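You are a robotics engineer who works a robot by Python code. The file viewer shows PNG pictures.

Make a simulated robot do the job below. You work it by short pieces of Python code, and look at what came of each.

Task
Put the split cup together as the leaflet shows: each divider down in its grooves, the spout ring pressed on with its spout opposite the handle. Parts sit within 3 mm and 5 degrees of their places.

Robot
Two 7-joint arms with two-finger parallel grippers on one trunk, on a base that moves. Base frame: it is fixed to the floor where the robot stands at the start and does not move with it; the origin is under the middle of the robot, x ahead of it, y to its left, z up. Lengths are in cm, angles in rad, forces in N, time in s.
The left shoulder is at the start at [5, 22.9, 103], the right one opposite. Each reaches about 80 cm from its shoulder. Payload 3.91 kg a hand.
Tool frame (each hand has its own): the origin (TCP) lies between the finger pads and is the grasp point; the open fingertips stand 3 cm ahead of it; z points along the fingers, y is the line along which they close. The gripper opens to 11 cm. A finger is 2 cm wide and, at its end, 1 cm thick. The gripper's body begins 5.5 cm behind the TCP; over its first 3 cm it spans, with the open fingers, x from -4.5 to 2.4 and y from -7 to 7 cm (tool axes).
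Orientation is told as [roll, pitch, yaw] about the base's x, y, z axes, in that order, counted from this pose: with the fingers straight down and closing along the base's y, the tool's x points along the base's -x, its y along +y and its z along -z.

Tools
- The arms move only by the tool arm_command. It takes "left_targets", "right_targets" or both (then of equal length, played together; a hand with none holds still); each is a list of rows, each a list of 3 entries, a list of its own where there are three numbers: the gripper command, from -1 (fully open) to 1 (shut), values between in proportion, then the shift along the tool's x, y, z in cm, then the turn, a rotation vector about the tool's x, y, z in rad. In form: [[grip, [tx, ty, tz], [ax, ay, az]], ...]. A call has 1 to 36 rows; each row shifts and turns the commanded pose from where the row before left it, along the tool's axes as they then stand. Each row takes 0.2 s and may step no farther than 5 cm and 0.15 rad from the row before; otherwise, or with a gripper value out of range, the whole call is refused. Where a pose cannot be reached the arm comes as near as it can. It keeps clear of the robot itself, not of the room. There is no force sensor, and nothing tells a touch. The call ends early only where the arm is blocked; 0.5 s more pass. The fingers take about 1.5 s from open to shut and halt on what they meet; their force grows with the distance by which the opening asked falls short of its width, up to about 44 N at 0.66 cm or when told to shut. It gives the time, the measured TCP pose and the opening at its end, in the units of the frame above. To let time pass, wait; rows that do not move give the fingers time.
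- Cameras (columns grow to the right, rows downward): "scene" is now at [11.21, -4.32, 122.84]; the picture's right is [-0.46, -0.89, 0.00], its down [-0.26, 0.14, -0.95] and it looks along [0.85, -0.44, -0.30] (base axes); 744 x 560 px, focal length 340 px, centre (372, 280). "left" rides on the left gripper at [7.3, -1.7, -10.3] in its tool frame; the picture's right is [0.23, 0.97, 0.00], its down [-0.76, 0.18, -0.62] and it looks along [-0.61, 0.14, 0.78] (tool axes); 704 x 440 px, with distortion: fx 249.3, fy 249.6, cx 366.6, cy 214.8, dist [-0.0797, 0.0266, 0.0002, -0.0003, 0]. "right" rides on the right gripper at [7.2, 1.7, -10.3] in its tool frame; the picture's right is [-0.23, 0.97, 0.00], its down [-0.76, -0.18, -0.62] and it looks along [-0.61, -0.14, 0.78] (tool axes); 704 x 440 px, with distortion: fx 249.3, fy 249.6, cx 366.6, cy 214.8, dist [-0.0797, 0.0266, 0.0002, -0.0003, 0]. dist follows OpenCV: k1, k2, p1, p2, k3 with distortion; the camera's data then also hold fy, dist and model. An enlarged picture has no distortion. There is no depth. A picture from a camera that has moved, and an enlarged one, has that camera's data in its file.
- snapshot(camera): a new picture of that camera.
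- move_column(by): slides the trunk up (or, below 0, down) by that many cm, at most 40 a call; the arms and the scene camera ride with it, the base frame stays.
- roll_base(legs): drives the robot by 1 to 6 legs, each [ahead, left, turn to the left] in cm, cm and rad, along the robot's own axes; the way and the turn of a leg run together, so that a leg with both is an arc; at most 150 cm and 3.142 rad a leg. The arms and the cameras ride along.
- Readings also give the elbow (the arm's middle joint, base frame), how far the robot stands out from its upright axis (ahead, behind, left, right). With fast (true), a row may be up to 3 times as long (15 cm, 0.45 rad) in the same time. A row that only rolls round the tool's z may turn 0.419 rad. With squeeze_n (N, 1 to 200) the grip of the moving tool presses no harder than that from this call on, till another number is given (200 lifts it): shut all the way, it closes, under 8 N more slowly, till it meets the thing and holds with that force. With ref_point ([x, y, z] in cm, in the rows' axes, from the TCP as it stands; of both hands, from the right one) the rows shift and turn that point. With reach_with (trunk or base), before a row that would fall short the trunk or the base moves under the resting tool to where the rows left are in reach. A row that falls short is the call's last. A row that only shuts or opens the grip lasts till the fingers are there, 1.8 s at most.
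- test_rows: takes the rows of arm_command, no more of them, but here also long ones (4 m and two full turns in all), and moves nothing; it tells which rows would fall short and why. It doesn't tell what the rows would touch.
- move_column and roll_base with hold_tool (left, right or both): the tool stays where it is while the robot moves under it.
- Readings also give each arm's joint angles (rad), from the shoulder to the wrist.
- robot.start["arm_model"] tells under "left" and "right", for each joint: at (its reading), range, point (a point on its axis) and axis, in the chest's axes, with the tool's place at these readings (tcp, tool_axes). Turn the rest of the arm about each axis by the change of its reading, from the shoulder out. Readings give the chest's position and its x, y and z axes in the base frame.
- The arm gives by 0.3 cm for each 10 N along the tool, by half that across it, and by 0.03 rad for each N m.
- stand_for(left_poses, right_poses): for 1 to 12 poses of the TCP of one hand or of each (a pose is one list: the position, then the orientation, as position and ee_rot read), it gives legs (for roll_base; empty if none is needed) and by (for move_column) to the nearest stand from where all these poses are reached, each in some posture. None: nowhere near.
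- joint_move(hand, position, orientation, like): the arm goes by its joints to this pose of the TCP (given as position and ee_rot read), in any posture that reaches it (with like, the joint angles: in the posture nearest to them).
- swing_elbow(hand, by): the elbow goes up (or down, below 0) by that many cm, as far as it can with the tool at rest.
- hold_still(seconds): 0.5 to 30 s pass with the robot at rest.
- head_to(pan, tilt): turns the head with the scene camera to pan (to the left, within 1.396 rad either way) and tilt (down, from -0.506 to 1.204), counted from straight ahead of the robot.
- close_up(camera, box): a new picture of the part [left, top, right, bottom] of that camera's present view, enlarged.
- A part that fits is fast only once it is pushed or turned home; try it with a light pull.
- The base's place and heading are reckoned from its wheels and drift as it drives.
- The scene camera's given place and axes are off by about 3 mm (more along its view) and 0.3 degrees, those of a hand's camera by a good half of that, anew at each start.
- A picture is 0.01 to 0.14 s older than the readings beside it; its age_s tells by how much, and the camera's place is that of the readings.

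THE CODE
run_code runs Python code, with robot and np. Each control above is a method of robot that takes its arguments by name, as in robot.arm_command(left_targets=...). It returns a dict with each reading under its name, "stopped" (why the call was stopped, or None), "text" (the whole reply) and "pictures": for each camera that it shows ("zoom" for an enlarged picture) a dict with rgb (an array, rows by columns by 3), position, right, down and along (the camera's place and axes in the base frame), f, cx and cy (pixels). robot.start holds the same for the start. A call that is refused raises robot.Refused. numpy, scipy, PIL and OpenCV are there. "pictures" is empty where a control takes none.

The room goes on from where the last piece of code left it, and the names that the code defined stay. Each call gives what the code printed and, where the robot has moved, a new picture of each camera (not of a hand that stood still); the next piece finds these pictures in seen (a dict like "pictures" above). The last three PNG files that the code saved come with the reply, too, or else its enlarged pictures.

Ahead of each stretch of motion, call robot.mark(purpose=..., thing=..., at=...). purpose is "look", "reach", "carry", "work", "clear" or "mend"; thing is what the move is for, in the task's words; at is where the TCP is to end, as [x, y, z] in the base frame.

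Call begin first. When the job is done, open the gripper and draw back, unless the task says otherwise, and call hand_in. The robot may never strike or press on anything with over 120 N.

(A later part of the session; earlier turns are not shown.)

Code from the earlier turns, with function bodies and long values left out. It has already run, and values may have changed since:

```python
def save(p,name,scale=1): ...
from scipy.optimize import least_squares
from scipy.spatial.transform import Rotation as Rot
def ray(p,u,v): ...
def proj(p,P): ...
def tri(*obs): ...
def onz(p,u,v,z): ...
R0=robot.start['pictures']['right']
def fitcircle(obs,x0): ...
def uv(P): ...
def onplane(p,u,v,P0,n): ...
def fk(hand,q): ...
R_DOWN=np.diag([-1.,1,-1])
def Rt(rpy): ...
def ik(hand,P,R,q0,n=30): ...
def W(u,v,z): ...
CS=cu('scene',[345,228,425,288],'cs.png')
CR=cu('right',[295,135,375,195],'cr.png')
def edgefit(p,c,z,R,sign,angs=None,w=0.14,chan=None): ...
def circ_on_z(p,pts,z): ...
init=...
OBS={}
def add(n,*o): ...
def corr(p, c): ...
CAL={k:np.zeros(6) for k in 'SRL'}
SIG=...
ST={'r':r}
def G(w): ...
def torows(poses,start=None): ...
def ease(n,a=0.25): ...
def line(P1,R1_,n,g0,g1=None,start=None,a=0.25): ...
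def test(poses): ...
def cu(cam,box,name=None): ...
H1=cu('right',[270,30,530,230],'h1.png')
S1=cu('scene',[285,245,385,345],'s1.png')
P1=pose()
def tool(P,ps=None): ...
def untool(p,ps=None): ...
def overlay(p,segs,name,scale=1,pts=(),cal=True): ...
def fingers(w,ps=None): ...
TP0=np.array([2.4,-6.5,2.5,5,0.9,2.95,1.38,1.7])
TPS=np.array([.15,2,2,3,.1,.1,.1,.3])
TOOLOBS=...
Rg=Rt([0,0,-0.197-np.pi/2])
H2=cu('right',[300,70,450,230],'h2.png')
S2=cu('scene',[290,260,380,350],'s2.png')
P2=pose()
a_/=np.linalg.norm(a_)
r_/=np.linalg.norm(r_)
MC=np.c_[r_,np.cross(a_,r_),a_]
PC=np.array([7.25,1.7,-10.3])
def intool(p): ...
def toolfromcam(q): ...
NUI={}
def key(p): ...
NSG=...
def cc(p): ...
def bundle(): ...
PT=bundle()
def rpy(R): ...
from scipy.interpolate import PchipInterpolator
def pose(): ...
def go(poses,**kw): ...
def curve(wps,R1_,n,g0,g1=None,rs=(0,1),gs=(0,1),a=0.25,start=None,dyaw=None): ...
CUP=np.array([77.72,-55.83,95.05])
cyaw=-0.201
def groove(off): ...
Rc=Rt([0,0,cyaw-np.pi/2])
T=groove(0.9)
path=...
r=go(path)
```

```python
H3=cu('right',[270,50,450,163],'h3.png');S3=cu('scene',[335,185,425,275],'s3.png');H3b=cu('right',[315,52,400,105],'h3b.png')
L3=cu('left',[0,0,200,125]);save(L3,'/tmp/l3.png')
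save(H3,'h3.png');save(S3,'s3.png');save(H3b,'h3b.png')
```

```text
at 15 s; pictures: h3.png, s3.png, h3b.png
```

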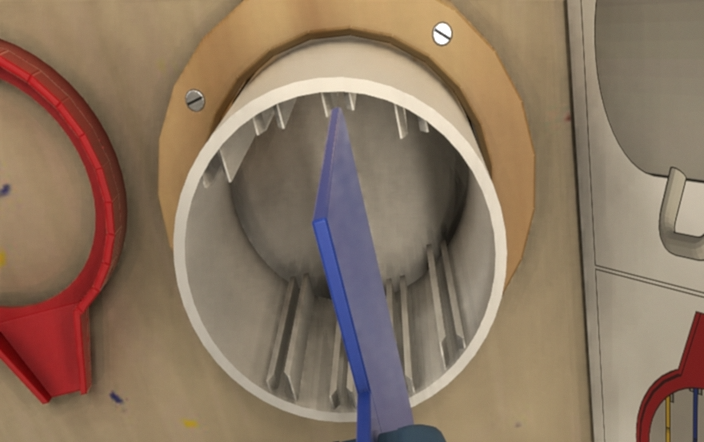

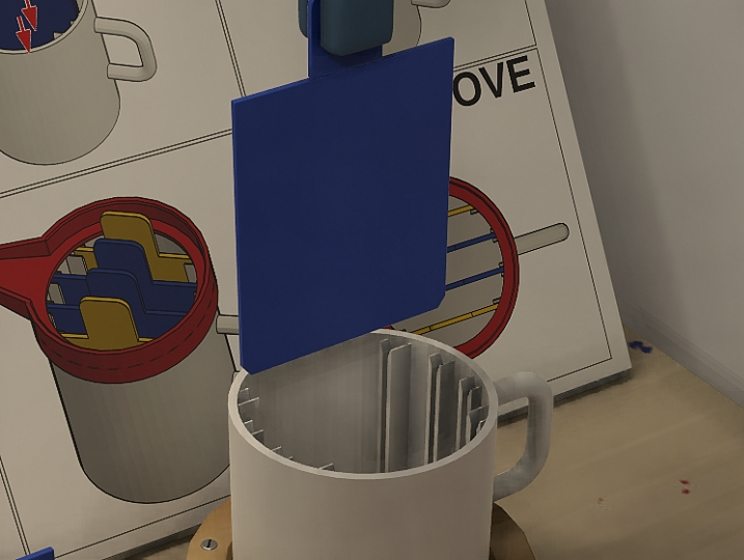

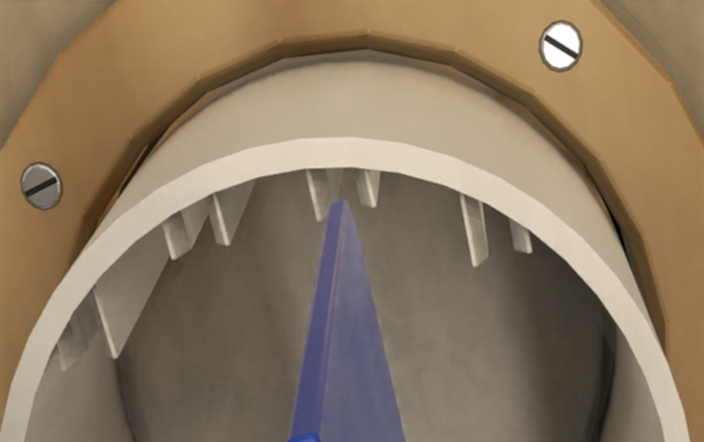

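```python
for n,q in dict(l0=(528,252),l1=(479,264),l2=(373,206),l3=(322,220),l4=(223,245),l5=(176,258),l6=(113,358),s2=(41,186),s3=(561,46)).items(): add(n,(H3b,*q))
H3c=cu('right',[205,40,330,165],'h3c.png');H3d=cu('right',[320,110,405,163],'h3d.png')
S3b=cu('scene',[352,225,412,270],'s3b.png')
```

```text
at 15 s; pictures: h3c.png, h3d.png, s3b.png
```

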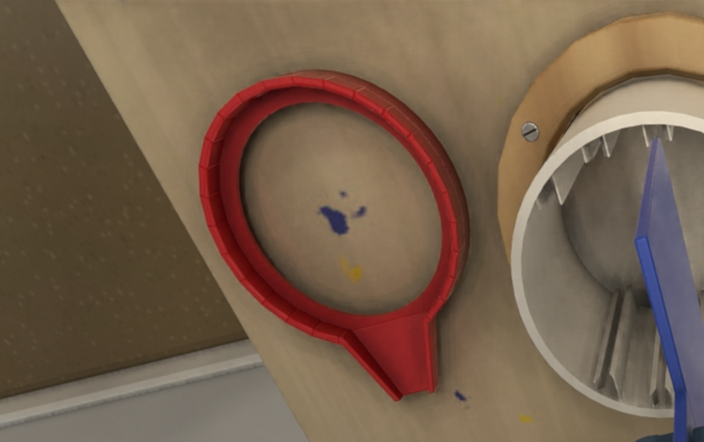

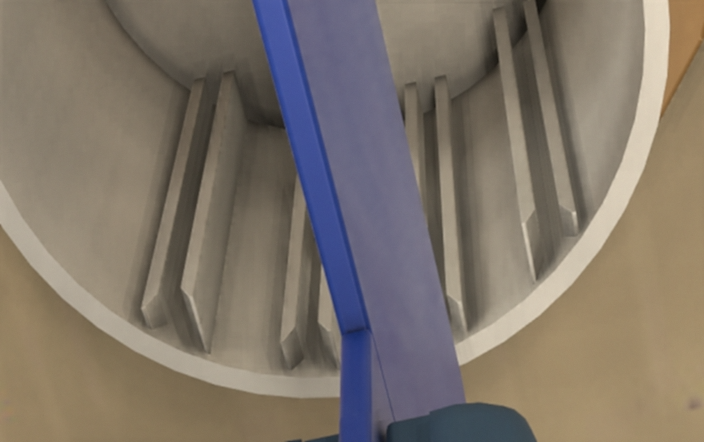

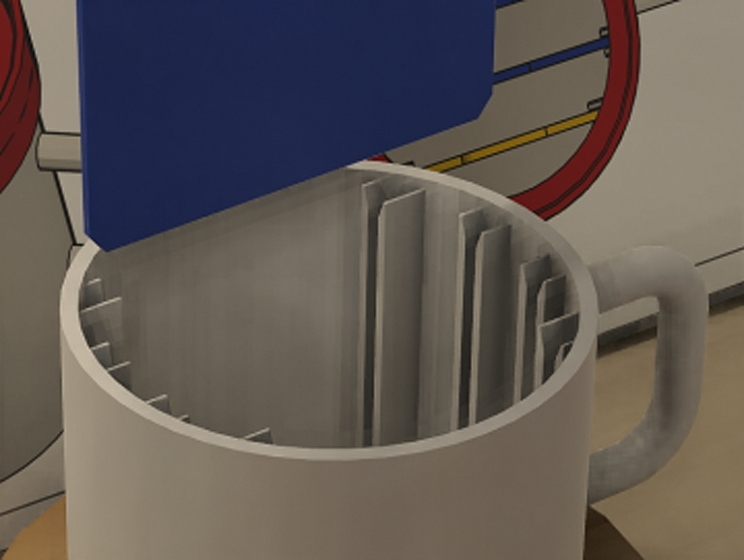

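```python
for n,q in dict(r0=(575,235),r1=(535,279),r2=(465,333),r5=(288,367),r6=(208,351),r7=(149,326)).items(): add(n,(H3d,*q))
for n,q in dict(blob=(336,220),sp1=(396,400),sp2=(434,390)).items(): add(n,(H3c,*q))
for n,q in dict(r0=(364,186),r1=(385,204),r2=(459,214),r3=(482,234),r4=(521,264),r5=(545,281),r6=(539,325),r7=(562,344),l0=(101,280),l1=(121,298),l2=(108,343),l3=(129,363),l4=(167,396),l5=(189,416),l6=(270,429)).items(): add(n,(S3b,*q))
add('s3',(S3,209,545))
PT=bundle()
for k,v in NUI.items(): print(k,v)
P3=toolfromcam(cc(H3));print(P3[0],rpy(P3[1]))
def rim(p,c,z):
    q=cc(p);x=np.array([c[0],c[1],4.19])
    for it in range(3):
        e=edgefit(q,x,z,x[2],1);x,res=circ_on_z(q,e,z)
    return x,res,len(e)
for z in (94.95,95.1):
    for p in (CS,S3b,CR,H3): print(z,rim(p,CUP,z))
def cupf(P): 
    d=np.array(P)-CUP;return np.array([d[0]*np.cos(cyaw)+d[1]*np.sin(cyaw),-d[0]*np.sin(cyaw)+d[1]*np.cos(cyaw),d[2]])
for i in range(8): print(i,cupf(PT['r%d'%i]),cupf(PT['l%d'%i]) if i<7 else '')
def fitplate(obs,lines,ps,W0,H0=8.9,free=True):
    # plate frame = tool axes, origin at the middle of the shoulder line
    def model(x): return ps[0]+ps[1]@x[:3],ps[1]@Rot.from_rotvec(x[3:6]).as_matrix()
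    def f(x):
        O,R=model(x);W_,H_,c=x[6:9];out=[(x[6]-W0)/0.03,(x[7]-H0)/(1 if free else .02),(x[8]-.35)/.1,x[1]/0.04,x[3]/0.01,x[5]/0.01]
        for p,fn,px in obs: out+=list((proj(cc(p),O+R@np.array(fn(W_,H_,c)))[0]-px)/1.5)
        for p,fn,px in lines:
            a,b=proj(cc(p),O+np.array(fn(W_,H_,c))@R.T);d=(b-a)/np.linalg.norm(b-a);e=np.array(px)-a;out.append((d[0]*e[1]-d[1]*e[0])/1.5)
        return out
    s=least_squares(f,[0,0,3.8,0,0,0,W0,H0,.35]);O,R=model(s.x);print('plate in tool',s.x,'res',np.round(s.fun,1));return O,R,s.x
t=0.1
O,Rp,xp=fitplate([(S3,lambda W,H,c:[W/2,t,0],(232,100)),(S3,lambda W,H,c:[-W/2,-t,0],(454,39)),(S3b,lambda W,H,c:[W/2,t,H-c],(84,236)),(S3b,lambda W,H,c:[W/2-c,-t,H],(107,252)),(S3b,lambda W,H,c:[-W/2,-t,H-c],(492,94)),(S3b,lambda W,H,c:[-W/2+c,-t,H],(478,119)),
  (H3,lambda W,H,c:[W/2,0,0],(321,221)),(H3b,lambda W,H,c:[W/2,0,H-c],(339,202))],
  [(H3d,lambda W,H,c:[[W/2,t,H],[-W/2,t,H]],(377,0)),(H3d,lambda W,H,c:[[W/2,t,H],[-W/2,t,H]],(465,402)),(H3d,lambda W,H,c:[[W/2,0,0],[-W/2,0,0]],(354,332))],P3,7.97)
W_,H_=xp[6:8]
for q in ([W_/2,0,H_],[-W_/2,0,H_],[W_/2,0,0],[-W_/2,0,0]): print(cupf(O+Rp@np.array(q)))
print(rpy(Rp))
```

```text
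rms 1.5948926807686759 max 17.481527885370394
{'S': array([ 0.02 ,  0.482, -0.241,  0.007, -0.001, -0.   ]), 'R': array([-0.091,  0.015, -0.158, -0.   ,  0.001, -0.   ]), 'L': array([-0.041,  0.027,  0.138, -0.003, -0.   ,  0.   ])} [ 2.266 -6.514  2.524  4.607  0.899  2.943  1.391  1.728]
('L', (np.float64(61.72), np.float64(-16.76), np.float64(139.1))) [-0.009  0.006  0.013 -0.001 -0.     0.   ]
('R', (np.float64(52.74), np.float64(-41.9), np.float64(144.37))) [ 0.033 -0.001 -0.04   0.     0.002 -0.002]
('R', (np.float64(73.69), np.float64(-30.65), np.float64(113.62))) [-0.02   0.044 -0.035 -0.001 -0.001  0.002]
('R', (np.float64(73.93), np.float64(-30.75), np.float64(109.47))) [ 0.077  0.077 -0.022 -0.002  0.001  0.001]
('S', (np.float64(36.96), np.float64(-13.91), np.float64(134.37))) [ 0.005  0.004  0.003 -0.     0.    -0.   ]
('S', (np.float64(36.97), np.float64(-13.9), np.float64(134.47))) [ 0.005  0.     0.008 -0.     0.    -0.   ]
('S', (np.float64(36.98), np.float64(-13.9), np.float64(134.3))) [-0.007 -0.007 -0.003  0.    -0.    -0.   ]
('R', (np.float64(81.91), np.float64(-49.16), np.float64(120.68))) [-0.008 -0.302  0.677  0.003 -0.002 -0.01 ]
('S', (np.float64(36.98), np.float64(-13.9), np.float64(134.47))) [-0.003  0.007 -0.009 -0.     0.     0.   ]
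[ 78.711 -56.082 109.657] [-0.009  0.003 -1.76 ]
94.95 (array([ 77.912, -56.03 ,   4.155]), np.float64(0.043967658272975996), 46)
94.95 (array([ 77.992, -56.154,   4.2  ]), np.float64(0.012717653098814008), 70)
94.95 (array([ 77.802, -55.904,   4.201]), np.float64(0.005113287592250604), 120)
94.95 (array([ 77.56 , -55.714,   4.095]), np.float64(0.004933314461052163), 112)
95.1 (array([ 77.87 , -56.034,   4.226]), np.float64(0.015118441307006236), 119)
95.1 (array([ 77.869, -56.038,   4.219]), np.float64(0.014333868130156802), 95)
95.1 (array([ 77.725, -55.862,   4.189]), np.float64(0.0051057301812647005), 120)
95.1 (array([ 77.585, -55.675,   4.07 ]), np.float64(0.005204619270223976), 112)
0 [ 2.695 -2.611  0.188] [2.663 2.813 0.193]
1 [ 2.169 -2.701  0.084] [2.076 2.764 0.141]
2 [ 1.111 -3.522  0.116] [1.033 3.643 0.147]
3 [ 0.498 -3.54   0.055] [0.426 3.616 0.085]
4 [-0.729 -3.505  0.129] [-0.747  3.621  0.116]
5 [-1.278 -3.59   0.044] [-1.33   3.581  0.05 ]
6 [-2.195 -2.816 -0.066] [-2.384  2.701  0.055]
7 [-2.943 -2.716 -0.011] 
plate in tool [ 0.136  0.067  3.016  0.008 -0.004 -0.     8.011  9.457  0.315] res [ 1.4  0.6 -0.3  1.7  0.8 -0.  -2.   0.6 -1.2  0.1 -0.1 -0.7  0.4 -0.6  0.4  1.9 -0.6 -0.4 -1.1  0.6  1.1  0.3 -1.2  0.4 -0.3]
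[0.856 4.086 2.13 ]
[ 0.952 -3.925  2.141]
[ 1.013  4.101 11.585]
[ 1.109 -3.91  11.597]
[-0.017 -0.001 -1.76 ]
at 15 s; pictures: none, as the robot has not moved
```

```python
NM={id(v):k for k,v in list(globals().items()) if isinstance(v,dict) and 'rgb' in v and k not in ('p','q','Z')}
def resid(th=2.5):
    for n in OBS:
        for p,u,v in OBS[n]:
            e=proj(cc(p),PT[n])[0]-[u,v]
            if np.abs(e).max()>th: print(n,NM.get(id(p)),e)
resid(4)
for p in (H3,H3b,H3c,H3d): print(p['f'],p['cx'],p['cy'],p['position'],p['along'],p['right'],p['rgb'].shape,p['age_s'])
```

```text
r1 H3d [ -0.258 -32.698]
r2 H3d [ 0.231 -8.952]
r5 CR [-5.94  -0.698]
r5 H3d [ 0.357 -4.171]
r6 H3d [ -1.718 -32.154]
r7 CR [-4.132  1.05 ]
l1 H3b [0.214 5.014]
l6 H3b [-0.317  4.494]
sp1 H3c [-1.083  4.072]
sp2 H3c [-1.437  5.863]
921.2 377.5 633.5 [ 81.91 -49.16 120.68] [-0.259 -0.569 -0.781] [ 0.911 -0.412 -0.002] (442, 704, 3) 0.118
1936.1 425.0 1306.3 [ 81.91 -49.16 120.68] [-0.259 -0.569 -0.781] [ 0.911 -0.412 -0.002] (442, 704, 3) 0.118
818.6 692.4 605.5 [ 81.91 -49.16 120.68] [-0.259 -0.569 -0.781] [ 0.911 -0.412 -0.002] (442, 704, 3) 0.118
2023.4 385.7 863.2 [ 81.91 -49.16 120.68] [-0.259 -0.569 -0.781] [ 0.911 -0.412 -0.002] (442, 704, 3) 0.118
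at 15 s; pictures: none, as the robot has not moved
```

```python
for n in list(OBS): OBS[n]=[o for o in OBS[n] if o[0] is not H3d]
OBS.pop('r0');PT.pop('r0')
NUI.pop(key(H3));CAL['S']=np.array([-0.103,0.154,-0.21,0,0,-0.004]);CAL['R']=np.array([-0.107,0.011,-0.201,-0.001,0.002,0])
RIM=[];RIMX=np.array([77.72,-55.83,95.05,4.19])
def rimpts(p,x0,z,angs=None):
    q=cc(p);x=np.array(x0,float)
    for it in range(4):
        e=edgefit(q,x,z,x[2],1,angs=angs,w=0.2 if it<2 else 0.1);x,res=circ_on_z(q,e,z)
    P=np.array([onz(q,*a,z) for a in e]);ok=np.abs(np.hypot(P[:,0]-x[0],P[:,1]-x[1])-x[2])<0.025
    print(x,res,len(e),ok.sum());return e[ok]
for p in (CS,CR,H3): RIM.append((p,rimpts(p,[77.72,-55.83,4.19],95.05)[::5]))
def onzs(q,px,z):
    d=np.outer((px[:,0]-q['cx'])/q['f'],q['right'])+np.outer((px[:,1]-q['cy'])/q['f'],q['down'])+q['along'];return q['position']+d*((z-q['position'][2])/d[:,2])[:,None]
def bundle():
    names=list(OBS);X0=np.array([PT[n] if n in PT else tri(*OBS[n])[0] for n in names]);nt=len(TP0)
    pics={}
    for i,n in enumerate(names):
        for p,u,v in OBS[n]: pics.setdefault(id(p),(p,[],[]));pics[id(p)][1].append(i);pics[id(p)][2].append((u,v))
    keys=sorted({key(p) for p,_,_ in pics.values()}|{key(p) for p,_ in RIM});nk=len(keys);NS=np.array([NSG[k[0]] for k in keys])
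    def f(x):
        cal={k:x[6*i:6*i+6] for i,k in enumerate('SRL')};t=x[18:18+nt];nu=x[18+nt:18+nt+6*nk].reshape(-1,6);X=x[18+nt+6*nk:-4].reshape(-1,3);c=x[-4:]
        out=[cal[k]/SIG[k] for k in 'SRL']+[(t-TP0)/TPS,(nu/NS).ravel()]
        for p,idx,px in pics.values():
            q=corr(p,cal[p['cam']]+nu[keys.index(key(p))]);P=X[idx];d=np.linalg.norm(P-q['position'],axis=1)
            out.append(((proj(q,P)-np.array(px))/np.maximum(1.2,0.025*q['f']/d)[:,None]).ravel())
        for p,e in RIM:
            q=corr(p,cal[p['cam']]+nu[keys.index(key(p))]);P=onzs(q,e,c[2]);out.append((np.hypot(P[:,0]-c[0],P[:,1]-c[1])-c[3])/0.03)
        for p,ps,fn,px,sg in TOOLOBS:
            q=corr(intool(p),cal['R']);P=np.array(fn(t));d=np.linalg.norm(P-q['position']);out.append((proj(q,P)[0]-px)/(sg*q['f']/d))
        return np.concatenate(out)
    s=least_squares(f,np.r_[np.concatenate([CAL[k] for k in 'SRL']),TP0,np.concatenate([NUI.get(k,np.zeros(6)) for k in keys]),X0.ravel(),RIMX],loss='soft_l1',x_scale='jac',max_nfev=40)
    for i,k in enumerate('SRL'): CAL[k]=s.x[6*i:6*i+6]
    for k,v in zip(keys,s.x[18+nt:18+nt+6*nk].reshape(-1,6)): NUI[k]=v
    RIMX[:]=s.x[-4:]
    print('rms',np.sqrt((s.fun**2).mean()),'max',np.abs(s.fun).max());print(CAL,s.x[18:18+nt],RIMX)
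    return dict(zip(names,s.x[18+nt+6*nk:-4].reshape(-1,3)))
PT=bundle();resid(3)
for k,v in NUI.items(): print(k[0],np.array(k[1]),v)
CUP=RIMX[:3].copy()
P3=toolfromcam(cc(H3));print(P3[0],rpy(P3[1]))
for i in range(8): print(i,cupf(PT['r%d'%i]) if i else '',cupf(PT['l%d'%i]) if i<7 else '')
ob3=[(S3,lambda W,H,c:[W/2,t,0],(232,100)),(S3,lambda W,H,c:[-W/2,-t,0],(454,39)),(S3b,lambda W,H,c:[W/2,t,H-c],(84,236)),(S3b,lambda W,H,c:[W/2-c,-t,H],(107,252)),(S3b,lambda W,H,c:[-W/2,-t,H-c],(492,94)),(S3b,lambda W,H,c:[-W/2+c,-t,H],(478,119)),
  (H3,lambda W,H,c:[W/2,0,0],(321,221)),(H3b,lambda W,H,c:[W/2,0,H-c],(339,202))]
li3=[(H3d,lambda W,H,c:[[W/2,t,H],[-W/2,t,H]],(377,0)),(H3d,lambda W,H,c:[[W/2,t,H],[-W/2,t,H]],(465,402)),(H3d,lambda W,H,c:[[W/2,0,0],[-W/2,0,0]],(354,332))]
O,Rp,xp=fitplate(ob3,li3,P3,7.97);W_,H_=xp[6:8]
for q in ([W_/2,0,H_],[-W_/2,0,H_],[W_/2,0,0],[-W_/2,0,0]): print(cupf(O+Rp@np.array(q)))
print(rpy(Rp))
```

```text
[ 77.78  -55.856   4.194] 0.006862677595717681 120 111
[ 77.785 -55.825   4.196] 0.007190701747136874 120 114
[ 77.667 -55.833   4.203] 0.003643156717429541 113 112
rms 0.4879990625483251 max 4.072537282585908
{'S': array([-0.063,  0.164, -0.209,  0.   , -0.   , -0.002]), 'R': array([-0.095,  0.014, -0.181, -0.   ,  0.001, -0.   ]), 'L': array([-0.115,  0.001,  0.138, -0.003,  0.002,  0.001])} [ 2.278 -6.528  2.526  4.61   0.904  2.948  1.393  1.731] [ 77.649 -55.805  95.125   4.184]
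r5 CR [-4.887 -0.516]
L [ 61.72 -16.76 139.1 ] [-0.022  0.     0.013 -0.001  0.001  0.   ]
R [ 52.74 -41.9  144.37] [ 0.044 -0.017 -0.027  0.001  0.002 -0.   ]
R [ 73.69 -30.65 113.62] [-0.038  0.005 -0.004  0.    -0.001  0.   ]
R [ 73.93 -30.75 109.47] [ 0.057  0.026  0.017 -0.001  0.001  0.   ]
S [ 36.96 -13.91 134.37] [ 0.002  0.006  0.001 -0.     0.    -0.   ]
S [ 36.97 -13.9  134.47] [ 0.002  0.002  0.005 -0.    -0.    -0.   ]
S [ 36.98 -13.9  134.3 ] [-0.007 -0.012 -0.008  0.    -0.    -0.   ]
S [ 36.98 -13.9  134.47] [ 0.001  0.006 -0.    -0.     0.     0.   ]
R [ 81.91 -49.16 120.68] [ 0.013 -0.005  0.001 -0.001 -0.001 -0.   ]
[ 78.809 -55.956 110.395] [-0.003 -0.002 -1.767]
0  [ 2.922  2.702 -0.216]
1 [ 2.246 -2.673 -0.186] [ 2.31   2.681 -0.248]
2 [ 1.255 -3.555 -0.215] [ 1.227  3.58  -0.205]
3 [ 0.625 -3.571 -0.254] [ 0.6    3.561 -0.249]
4 [-0.603 -3.542 -0.176] [-0.61   3.584 -0.18 ]
5 [-1.164 -3.594 -0.243] [-1.208  3.555 -0.23 ]
6 [-2.259 -2.687 -0.194] [-2.289  2.683 -0.197]
7 [-2.901 -2.663 -0.219] 
plate in tool [-0.019 -0.021  3.887  0.005  0.001 -0.002  7.99   9.555  0.312] res [ 0.7  0.7 -0.4 -0.5  0.5 -0.2 -0.7 -0.   0.3 -0.4  0.2 -0.9  0.5 -0.9  0.4  2.2 -0.6 -0.3 -1.3 -0.6  0.8  0.3 -1.3  0.9  0.5]
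[1.031 4.038 1.822]
[ 1.087 -3.951  1.833]
[ 1.107  4.052 11.377]
[ 1.164 -3.938 11.388]
[-0.008 -0.001 -1.765]
at 15 s; pictures: none, as the robot has not moved
```

```python
Uc=np.array([np.cos(cyaw),np.sin(cyaw),0]);Vc=np.array([-np.sin(cyaw),np.cos(cyaw),0])
for q,vv in [((229,71),-2.68),((199,77),-2.67),((410,84),-3.56),((441,76),-3.56),((500,8),-2.68)]:
    print(cupf(onplane(cc(H3d),*q,CUP+vv*Vc,Vc)))
print(cupf(onplane(cc(CR),291,209,CUP-2.68*Vc,Vc)),cupf(onplane(cc(CR),261,180,CUP-3.56*Vc,Vc)),cupf(PT['blob']))
def aim(O,Rp,Ot,Rtg):
    # tool command that brings the held part from (O,Rp) to (Ot,Rtg)
    P0,R0_=pose();dR=Rtg@Rp.T;return Ot+dR@(P0-O),dR@R0_
Pa,Ra=aim(O,Rp,groove(0.92)+[0,0,9.555+0.3],Rc);print(Pa,rpy(Ra),pose()[0])
```

```text
[-2.325 -2.68  -9.651]
[-2.855 -2.67  -9.675]
[ 0.641 -3.56  -9.607]
[ 1.183 -3.56  -9.651]
[ 2.373 -2.68  -9.616]
[ 2.164 -2.68  -9.481] [ 0.919 -3.56  -9.285] [-13.284   2.331 -10.003]
[ 78.347 -56.02  108.871] [ 0.008  0.001 -1.779] [ 78.602 -56.01  110.4  ]
at 15 s; pictures: none, as the robot has not moved
```

```python
Pa,Ra=aim(O,Rp,groove(0.92)+[0,0,9.555+0.1],Rc)
r=go(line(Pa,Ra,3,1))
def look4(tag):
    h=cu('right',[270,35,460,154],'h%s.png'%tag);hb=cu('right',[315,45,400,98],'h%sb.png'%tag);s=cu('scene',[352,225,412,270],'s%s.png'%tag);return h,hb,s
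H4,H4b,S4=look4('4')
```

```text
stopped None t 16.1 pos [78.42, -56.04, 108.6] rot [0.01, 0.0, -1.776] open 0.13 q [-0.766, 2.271, 0.464, 1.189, -0.956, 1.388, -1.382] elbow [48.74, -53.99, 131.84]
  target [ 78.347 -56.02  108.671] [ 0.008  0.001 -1.779]
at 16 s; pictures: scene, right, h4.png, h4b.png, s4.png
```

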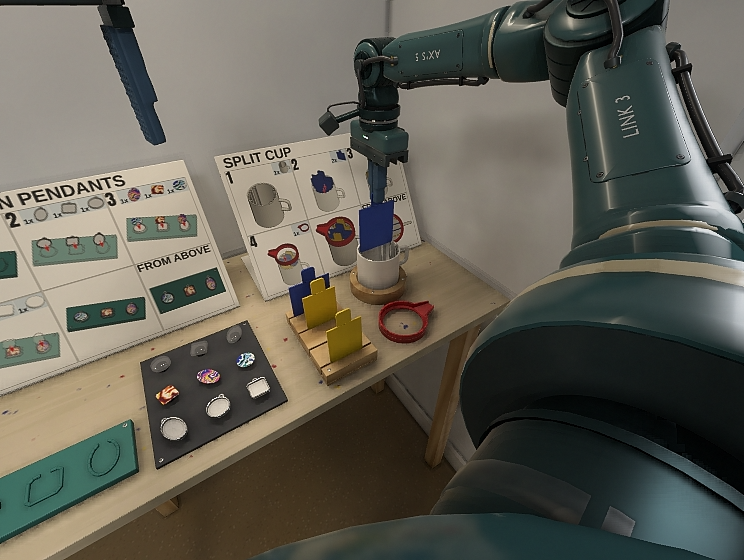

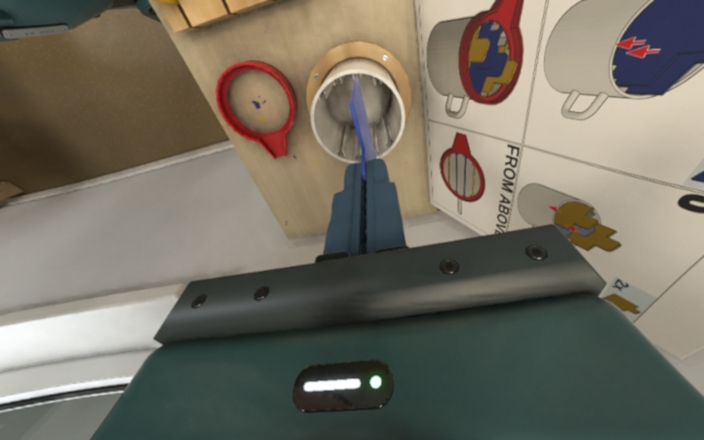

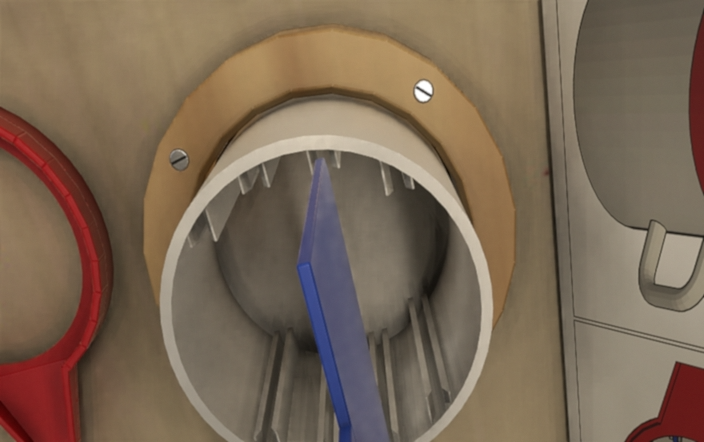

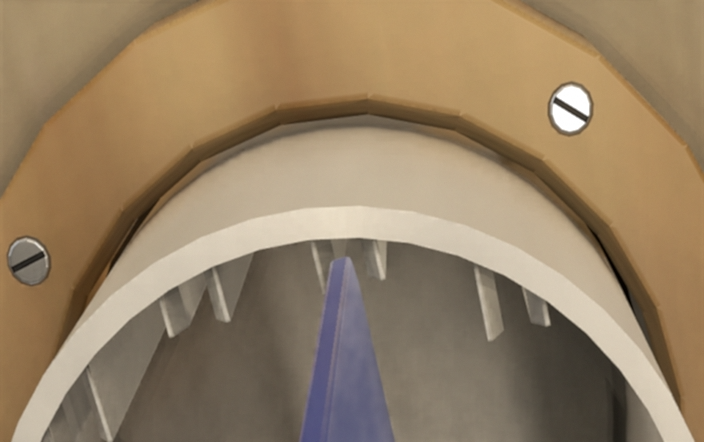

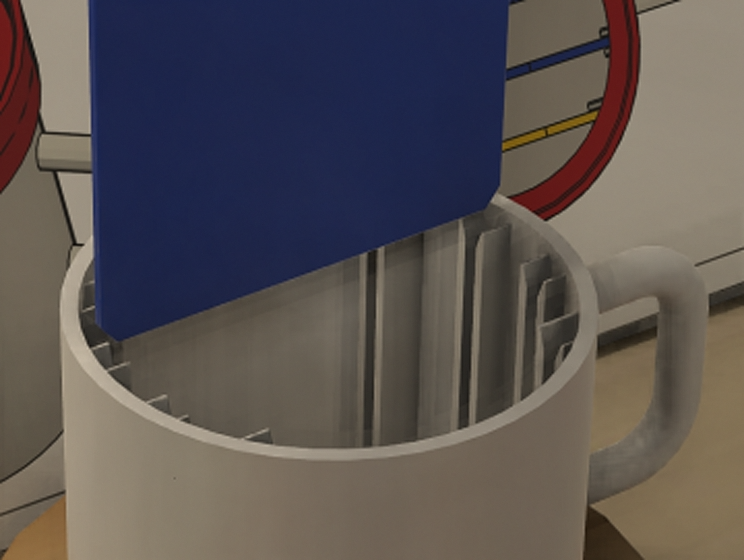

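```python
def locate(obs,rims):
    # pose of one camera stand from known points and the rim
    p0=(obs[0][0] if obs else rims[0]);k=key(p0);es=[(p,rimpts(p,[RIMX[0],RIMX[1],RIMX[3]],RIMX[2])[::3]) for p in rims]
    def f(nu):
        out=list(nu/NSG[k[0]])
        for p,n,px in obs: out+=list((proj(corr(p,CAL[k[0]]+nu),PT[n])[0]-px)/2.5)
        for p,e in es:
            P=onzs(corr(p,CAL[k[0]]+nu),e,RIMX[2]);out+=list((np.hypot(P[:,0]-RIMX[0],P[:,1]-RIMX[1])-RIMX[3])/0.02)
        return out
    s=least_squares(f,np.zeros(6),loss='soft_l1',x_scale=NSG[k[0]]);NUI[k]=s.x;print('nui',s.x,'max res',np.abs(s.fun).max())
    if k[0]=='R':
        ps=toolfromcam(cc(p0));print('tool',ps[0],rpy(ps[1]));return ps
P4=locate([(H4b,'s2',(28,261)),(H4b,'s3',(571,108)),(H4b,'l0',(546,325)),(H4b,'l1',(495,338)),(H4b,'l2',(381,279)),(H4b,'l4',(224,321)),(H4b,'l5',(173,336))],[H4])
locate([],[S4])
O,Rp,xq=fitplate([(S4,lambda W,H,c:[W/2,t,H-c],(96,324)),(S4,lambda W,H,c:[W/2-c,-t,H],(119,341)),(S4,lambda W,H,c:[-W/2,-t,H-c],(500,186)),(S4,lambda W,H,c:[-W/2+c,-t,H],(486,209)),(H4,lambda W,H,c:[W/2,0,0],(304,265)),(H4b,lambda W,H,c:[W/2,0,H-c],(342,258))],[],P4,7.99,9.555,False)
def show(O,Rp,W_,H_=9.555):
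    for q in ([W_/2,0,H_],[-W_/2,0,H_],[W_/2,0,0],[-W_/2,0,0]): print(cupf(O+Rp@np.array(q)))
show(O,Rp,7.99);print('by earlier grip fit');show(untool(xp[:3],P4),P4[1]@Rot.from_rotvec(xp[3:6]).as_matrix(),7.99)
```

```text
[ 77.68  -55.793   4.172] 0.003571246429724617 94 94
nui [-0.007  0.034 -0.06  -0.001 -0.    -0.   ] max res 0.8677447327105625
tool [ 78.417 -56.001 108.662] [ 0.01  -0.    -1.776]
[ 77.67  -55.795   4.185] 0.003739784291591164 81 77
nui [ 0.009  0.001  0.003 -0.     0.    -0.   ] max res 0.8774238906016585
plate in tool [-0.026 -0.     3.863  0.005  0.001 -0.002  8.009  9.557  0.321] res [ 0.6  0.1 -0.3 -0.   0.5 -0.2 -0.5  0.1 -0.3 -0.6  0.5  0.9 -0.9 -0.2 -0.2 -0.4 -0.1  0.9]
[0.881 3.94  0.124]
[ 0.866 -4.05   0.115]
[0.836 3.93  9.678]
[ 0.822 -4.06   9.67 ]
by earlier grip fit
[0.861 3.942 0.097]
[ 0.847 -4.048  0.093]
[0.816 3.937 9.652]
[ 0.802 -4.053  9.648]
at 16 s; pictures: none, as the robot has not moved
```

```python
Pa,Ra=aim(O,Rp,groove(0.92)+[0,0,-0.1],Rc);print(Pa,rpy(Ra))
P0,_=pose()
path=[(1,np.array([Pa[0],Pa[1],P0[2]-0.25]),Ra)]
path+=line(Pa,Ra,10,1,start=path[-1][1:],a=0.35)
r=go(path)
H5=cu('right',[250,20,490,230],'h5.png');S5=cu('scene',[345,215,425,275],'s5.png')
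```

```text
[ 78.468 -55.974  98.897] [ 0.003  0.    -1.777]
stopped None t 18.5 pos [78.69, -56.28, 99.14] rot [0.009, -0.002, -1.777] open 0.13 q [-0.955, 2.238, 0.473, 1.227, -0.991, 1.187, -1.363] elbow [50.38, -54.68, 128.04]
  target [ 78.468 -55.974  98.897] [ 0.003  0.    -1.777]
at 19 s; pictures: scene, right, h5.png, s5.png
```

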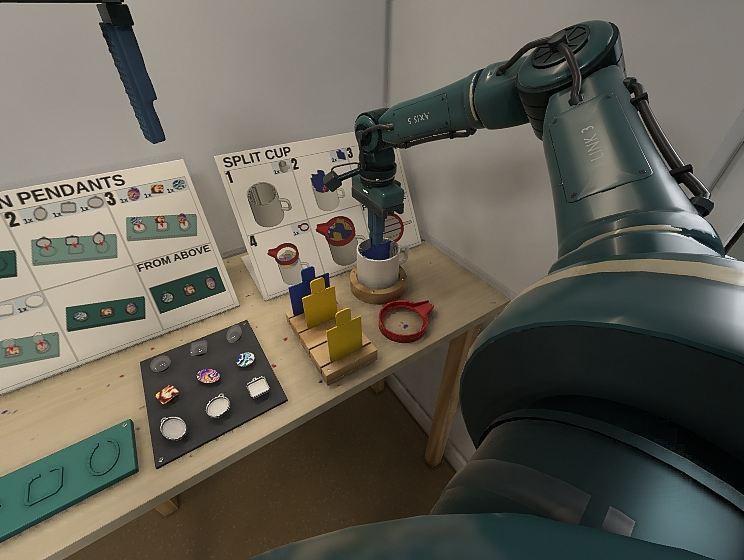

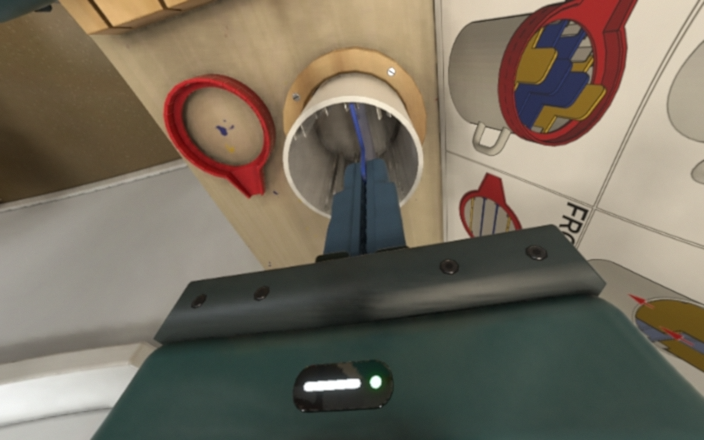

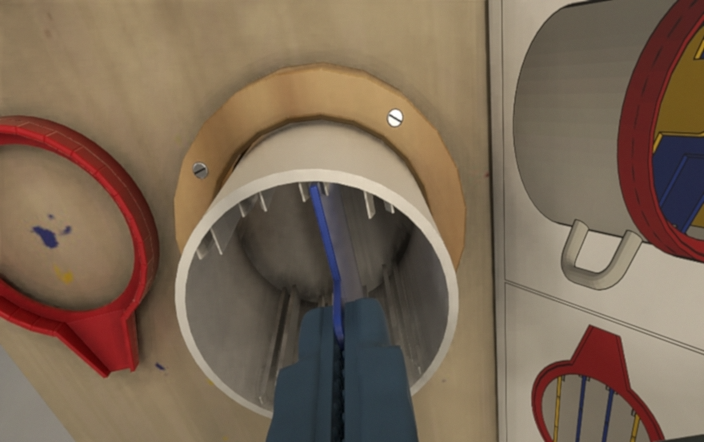

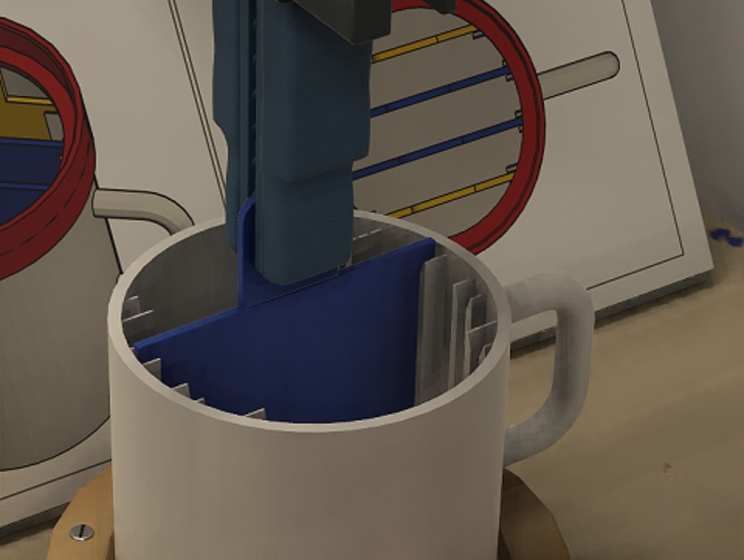

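```python
P5=locate([(H5,'s2',(199,170)),(H5,'s3',(395,118)),(H5,'blob',(46,236))],[H5])
rimpts(S5,[RIMX[0],RIMX[1],RIMX[3]],RIMX[2]);print(onz(cc(S5),81,532,PT['s3'][2])-PT['s3'])
show(untool(xp[:3],P5),P5[1]@Rot.from_rotvec(xp[3:6]).as_matrix(),7.99)
for q in [(139,349),(434,241)]: print(cupf(onplane(cc(S5),*q,groove(0.82),Uc)))
print(cupf(tri((cc(S5),137,347),(cc(H5),313,189))[0]))
```

```text
[ 77.755 -55.844   4.162] 0.006473296809604623 96 95
nui [-0.106  0.024 -0.077  0.    -0.     0.   ] max res 1.3255328361841285
tool [ 78.549 -56.038  99.047] [ 0.007  0.001 -1.775]
[ 77.773 -55.815   4.185] 0.006823296662368694 108 105
[0.034 0.008 0.   ]
[ 0.957  3.944 -9.515]
[ 0.946 -4.046 -9.526]
[0.941 3.931 0.04 ]
[ 0.929 -4.059  0.029]
[0.82  4.015 0.123]
[ 0.82  -3.894  0.166]
[0.953 3.933 0.088]
at 19 s; pictures: none, as the robot has not moved
```

```python
def mid(k): return (PT[k+'l']+PT[k+'r'])/2
for k in ('y1','b1','y2','b2'): print(k,mid(k))
def release(w,up=3.4):
    P0,R0_=pose();robot.mark(purpose='clear',thing=ST['thing'],at=[P0[0],P0[1],P0[2]+up])
    return go([(G(w),P0,R0_)]+line(P0+[0,0,up],R0_,3,G(w),a=0.4))
ST['thing']='blue divider'
r=release(1.6)
B2=mid('b2');Pg=np.array([B2[0]-0.05,B2[1],99.2]);P0,_=pose()
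robot.mark(purpose='reach',thing='second blue divider',at=list(Pg))
path=curve([[P0[0]+0.1,P0[1]+4,103.3],[Pg[0],Pg[1]-3.5,103.4],[Pg[0],Pg[1]-0.3,102.3],[Pg[0],Pg[1],101],Pg],Rg,10,G(1.6))+[(1,Pg,Rg)]
print(np.array([p[1] for p in path]))
r=go(path)
H6=cu('right',[300,70,450,230],'h6.png');S6=cu('scene',[275,225,415,330],'s6.png');S6b=cu('scene',[345,215,425,275],'s6b.png')
```

```text
y1 [ 66.492 -36.749  95.323]
b1 [ 70.865 -37.625  95.37 ]
y2 [ 75.293 -38.53   95.309]
b2 [ 79.175 -39.313  95.338]
stopped None t 20.0 pos [78.74, -56.12, 102.31] rot [0.009, -0.002, -1.777] open 1.63 q [-0.88, 2.244, 0.469, 1.225, -0.984, 1.258, -1.365] elbow [49.41, -54.42, 129.27]
  target [ 78.468 -55.974 102.297] [ 0.003  0.    -1.777]
[[ 78.476 -55.461 102.469]
 [ 78.509 -53.925 102.966]
 [ 78.588 -51.468 103.312]
 [ 78.765 -48.824 103.359]
 [ 78.98  -46.157 103.388]
 [ 79.117 -43.53  103.399]
 [ 79.125 -40.716 102.992]
 [ 79.125 -39.335 101.322]
 [ 79.125 -39.313  99.729]
 [ 79.125 -39.313  99.2  ]
 [ 79.125 -39.313  99.2  ]]
stopped None t 23.4 pos [79.41, -39.43, 99.28] rot [0.006, 0.001, -1.768] open 0.1 q [-0.949, 2.449, 0.581, 1.515, -1.016, 1.101, -0.925] elbow [53.95, -49.62, 130.78]
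  target [ 79.125 -39.313  99.2  ] [ 0.     0.    -1.768]
at 23 s; pictures: scene, right, h6.png, s6.png, s6b.png
```

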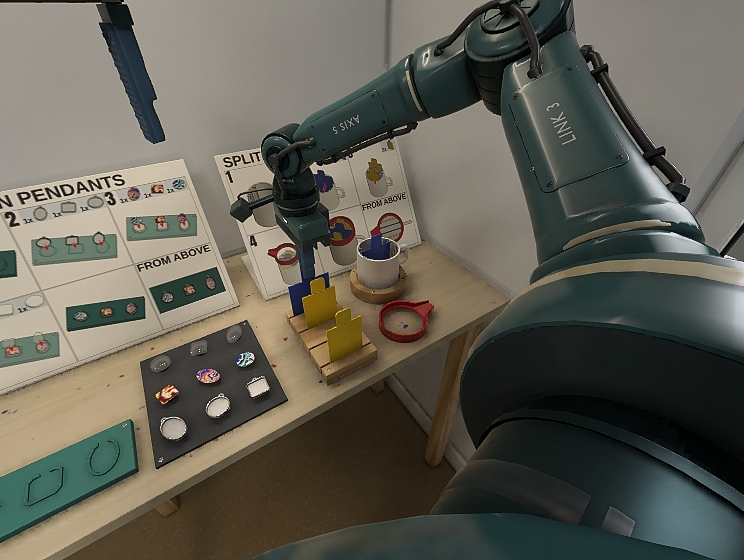

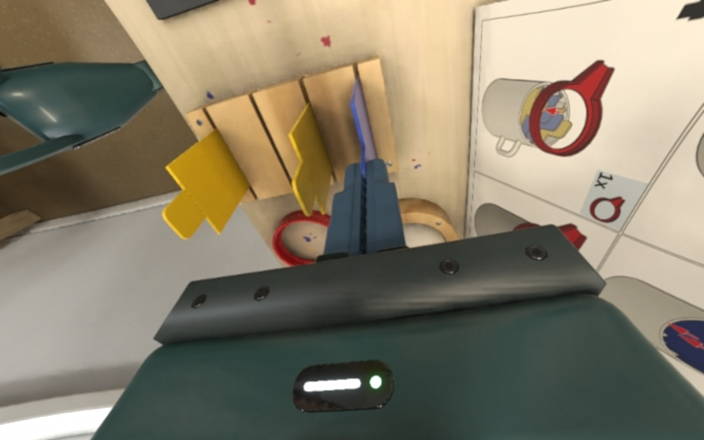

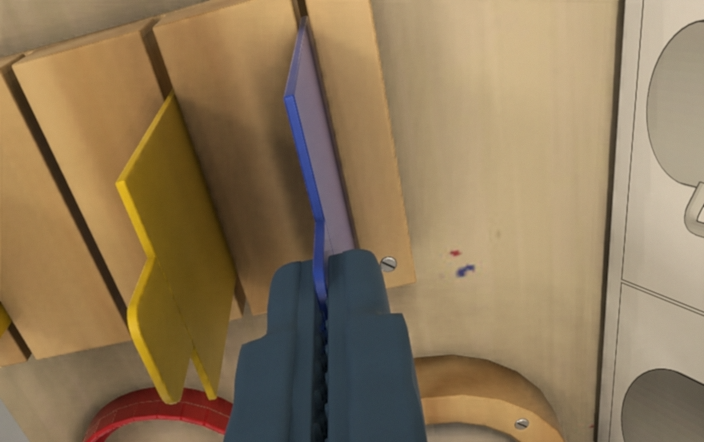

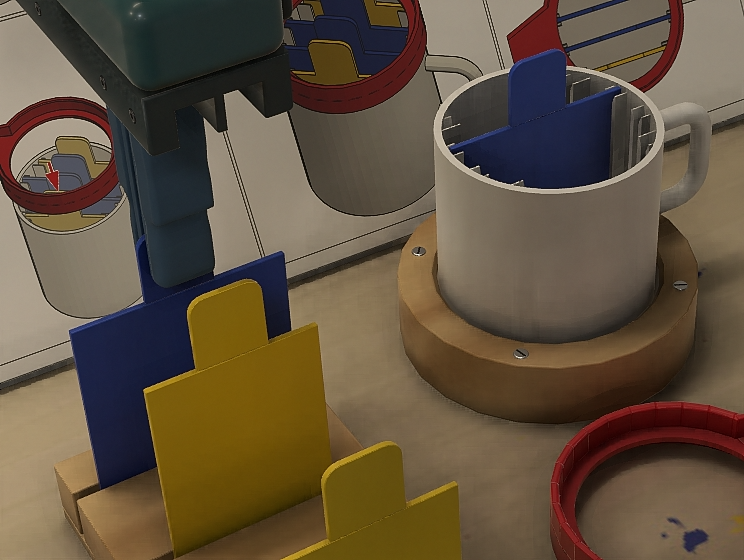

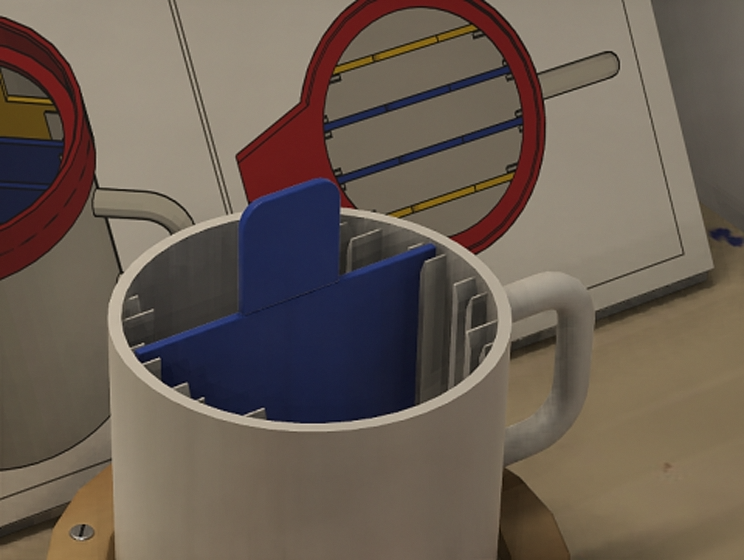

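```python
def recup(p,obs):
    # scene picture: check the camera on the holder's screw, then refit the rim
    print('screw check',[(onz(cc(p),*q,PT[n][2])-PT[n]) for n,q in obs])
    q=cc(p);x=np.array([CUP[0],CUP[1],RIMX[3]])
    for it in range(4):
        e=edgefit(q,x,RIMX[2],x[2],1,w=0.2 if it<2 else .1);x,res=circ_on_z(q,e,RIMX[2])
    d=np.mean([(onz(cc(p),*q,PT[n][2])-PT[n]) for n,q in obs],0);print(x,res,len(e));return x[:2]-d[:2]
c=recup(S6b,[('s3',(81,532))]);c2=recup(S6,[('s3',(418,251)),('s2',(521,354)),('s1',(681,286))]);print(c,c2,CUP)
CUP[:2]=(c+c2)/2
for q in [(140,354),(434,246)]: print(cupf(onplane(cc(S6b),*q,groove(0.82),Uc)))
T=groove(-0.91)+np.array([-0.1,-0.03,0]);P0,_=pose();Rc2=Rt([0.0,0,-1.777])
path=curve([[P0[0],P0[1],103],[P0[0]-0.1,P0[1]-1.0,108],[P0[0]-0.8,P0[1]-5.5,110.9],[T[0]+0.6,T[1]+3.5,110.9],[T[0],T[1],109.1]],Rc2,14,1,rs=(0.15,0.9))
print(np.array([cupf(p[1]) for p in path]))
robot.mark(purpose='carry',thing='second blue divider',at=[T[0],T[1],98.9])
r=go(path)
H7,H7b,S7=look4('7')
```

```text
screw check [array([0.02 , 0.013, 0.   ])]
[ 77.765 -55.821   4.184] 0.006948217568314874 109
screw check [array([0.044, 0.008, 0.   ]), array([0.001, 0.001, 0.   ]), array([ 0.001, -0.003,  0.   ])]
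[ 77.793 -55.838   4.183] 0.010531566167180983 109
[ 77.745 -55.834] [ 77.778 -55.84 ] [ 77.649 -55.805  95.125]
[ 0.82   3.927 -0.123]
[ 0.82  -3.984 -0.077]
[[-1.963 16.464  4.432]
 [-1.963 16.464  5.492]
 [-1.963 16.464  7.243]
 [-1.947 16.319  9.686]
 [-1.889 15.746 12.147]
 [-1.813 14.613 13.985]
 [-1.718 12.312 15.468]
 [-1.586  9.953 15.775]
 [-1.396  7.484 15.775]
 [-1.203  4.97  15.775]
 [-1.077  2.716 15.652]
 [-1.025  1.154 14.839]
 [-1.007  0.246 14.188]
 [-1.002 -0.049 13.975]]
stopped None t 26.6 pos [77.05, -55.71, 109.21] rot [0.003, -0.005, -1.777] open 0.13 q [-0.724, 2.211, 0.51, 1.264, -1.03, 1.433, -1.33] elbow [47.38, -55.14, 131.31]
  target [ 76.77  -55.686 109.1  ] [ 0.     0.    -1.777]
at 27 s; pictures: scene, right, h7.png, h7b.png, s7.png
```

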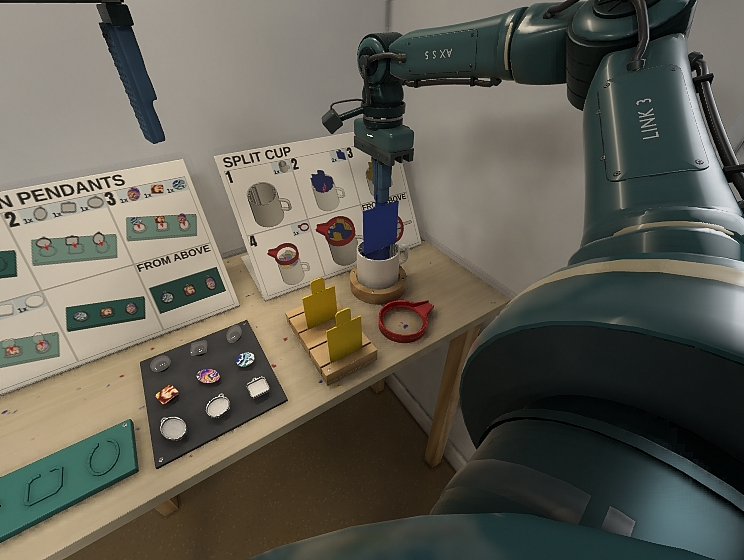

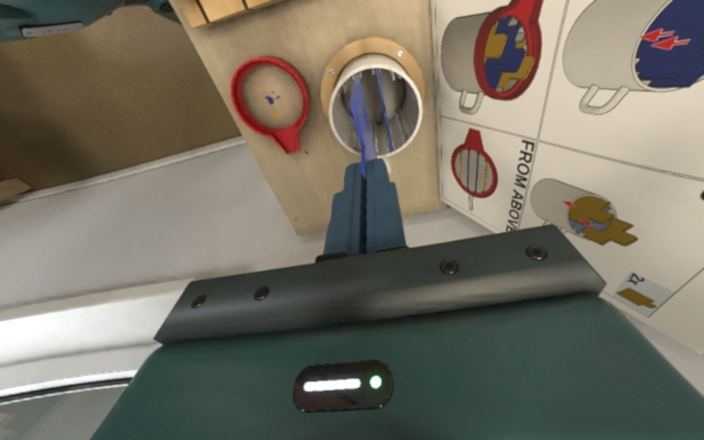

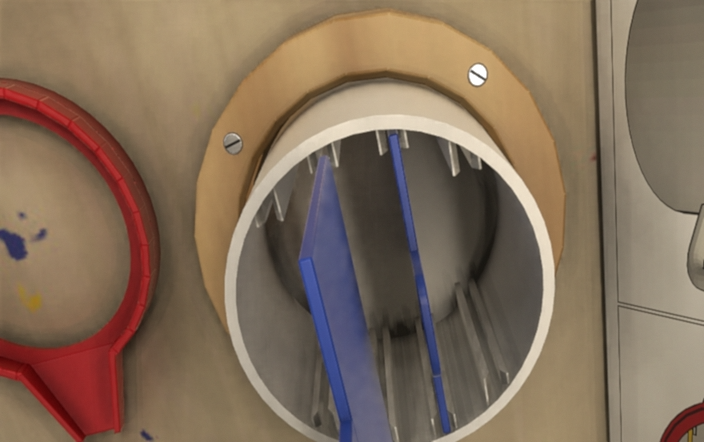

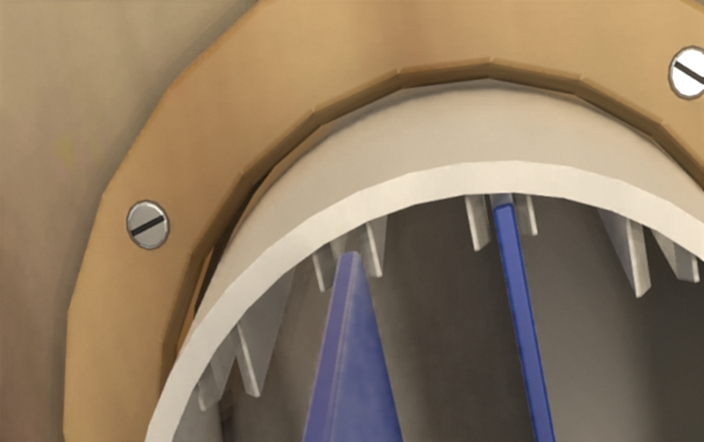

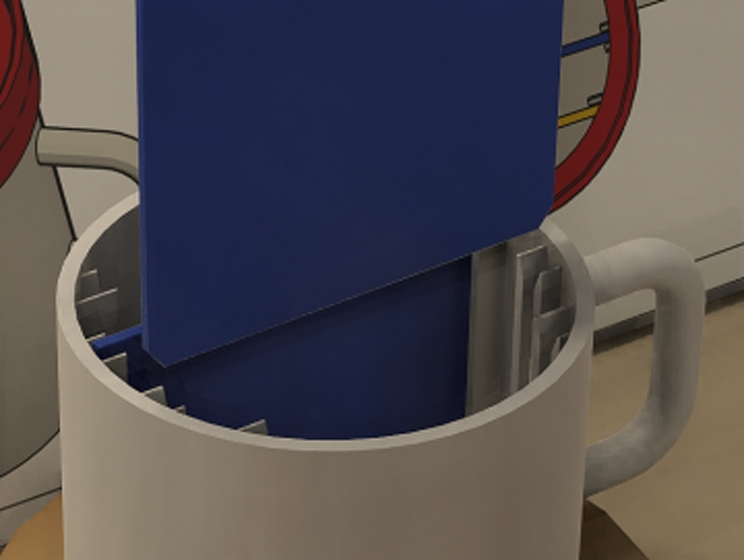

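```python
RIMX[:2]=CUP[:2]
P7=locate([(H7b,'s2',(148,224)),(H7b,'s3',(690,72)),(H7,'s2',(233,143)),(H7,'s3',(478,74)),(H7,'blob',(12,244))],[H7])
locate([],[S7])
zr=CUP[2]-0.21
print('ribs hand',[cupf(onz(cc(H7b),*q,zr))[:2] for q in [(695,281),(643,296),(533,235),(478,249),(379,277),(323,290),(255,396)]])
print('ribs scene l',[cupf(onz(cc(S7),*q,zr))[:2] for q in [(97,269),(117,287),(126,353),(164,386),(185,406),(266,419)]])
print('ribs scene r',[cupf(onz(cc(S7),*q,zr))[:2] for q in [(517,255),(541,273),(535,318),(558,338)]])
O,Rp,xq=fitplate([(S7,lambda W,H,c:[W/2,t,H-c],(141,346)),(S7,lambda W,H,c:[W/2-c,-t,H],(165,366)),(S7,lambda W,H,c:[-W/2,-t,H-c],(554,204)),(S7,lambda W,H,c:[-W/2+c,-t,H],(540,228)),(H7,lambda W,H,c:[W/2,0,0],(306,260)),(H7b,lambda W,H,c:[W/2,0,H-c],(350,253))],[(H7,lambda W,H,c:[[W/2,0,0],[-W/2,0,0]],(346,422))],P7,7.99,9.555,False)
show(O,Rp,7.99)
```

```text
[ 77.574 -55.894   4.181] 0.0036575837196188843 104 104
nui [ 0.128 -0.072 -0.082  0.001  0.001 -0.   ] max res 1.5968432330281976
tool [ 76.966 -55.632 109.169] [ 0.001 -0.003 -1.775]
[ 77.779 -55.833   4.186] 0.003996645303968371 84 83
nui [ 0.008 -0.     0.007 -0.     0.    -0.   ] max res 0.9083327588342627
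ribs hand [array([2.912, 2.693]), array([2.313, 2.679]), array([1.211, 3.564]), array([0.582, 3.571]), array([-0.57 ,  3.557]), array([-1.222,  3.577]), array([-2.288,  2.695])]
ribs scene l [array([2.959, 2.652]), array([2.31 , 2.655]), array([0.569, 3.554]), array([-0.57 ,  3.532]), array([-1.231,  3.546]), array([-2.245,  2.645])]
ribs scene r [array([-0.552, -3.561]), array([-1.221, -3.577]), array([-2.259, -2.696]), array([-2.942, -2.668])]
plate in tool [-0.002  0.007  4.006 -0.001 -0.001  0.004  8.022  9.557  0.32 ] res [ 1.1  0.1 -0.3  0.2 -0.1  0.4  0.4  0.8  0.3 -1.7  0.4  1.2 -1.2 -0.3 -0.3 -0.5 -0.1  0.4  0.1]
[-0.764  3.986  0.467]
[-0.825 -4.004  0.498]
[-0.78   4.023 10.022]
[-0.841 -3.966 10.053]
at 27 s; pictures: none, as the robot has not moved
```

```python
def insert(O,Rp,off):
    Pa,Ra=aim(O,Rp,groove(off)+[0,0,-0.12],Rc);print(Pa,rpy(Ra));P0,_=pose()
    path=[(1,np.array([Pa[0],Pa[1],P0[2]-0.1]),Ra),(1,np.array([Pa[0],Pa[1],P0[2]-0.35]),Ra)]
    path+=line(Pa,Ra,10,1,start=path[-1][1:],a=0.35)
    return go(path)
r=insert(O,Rp,-0.90)
H8=cu('right',[270,50,460,200],'h8.png');S8=cu('scene',[345,215,425,275],'s8.png')
```

```text
[ 76.68  -55.714  98.942] [-0.002  0.004 -1.769]
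stopped None t 29.4 pos [76.98, -55.98, 99.04] rot [-0.008, -0.001, -1.768] open 0.13 q [-0.918, 2.168, 0.508, 1.314, -1.075, 1.22, -1.314] elbow [48.55, -55.85, 127.59]
  target [ 76.68  -55.714  98.942] [-0.002  0.004 -1.769]
at 29 s; pictures: scene, right, h8.png, s8.png
```

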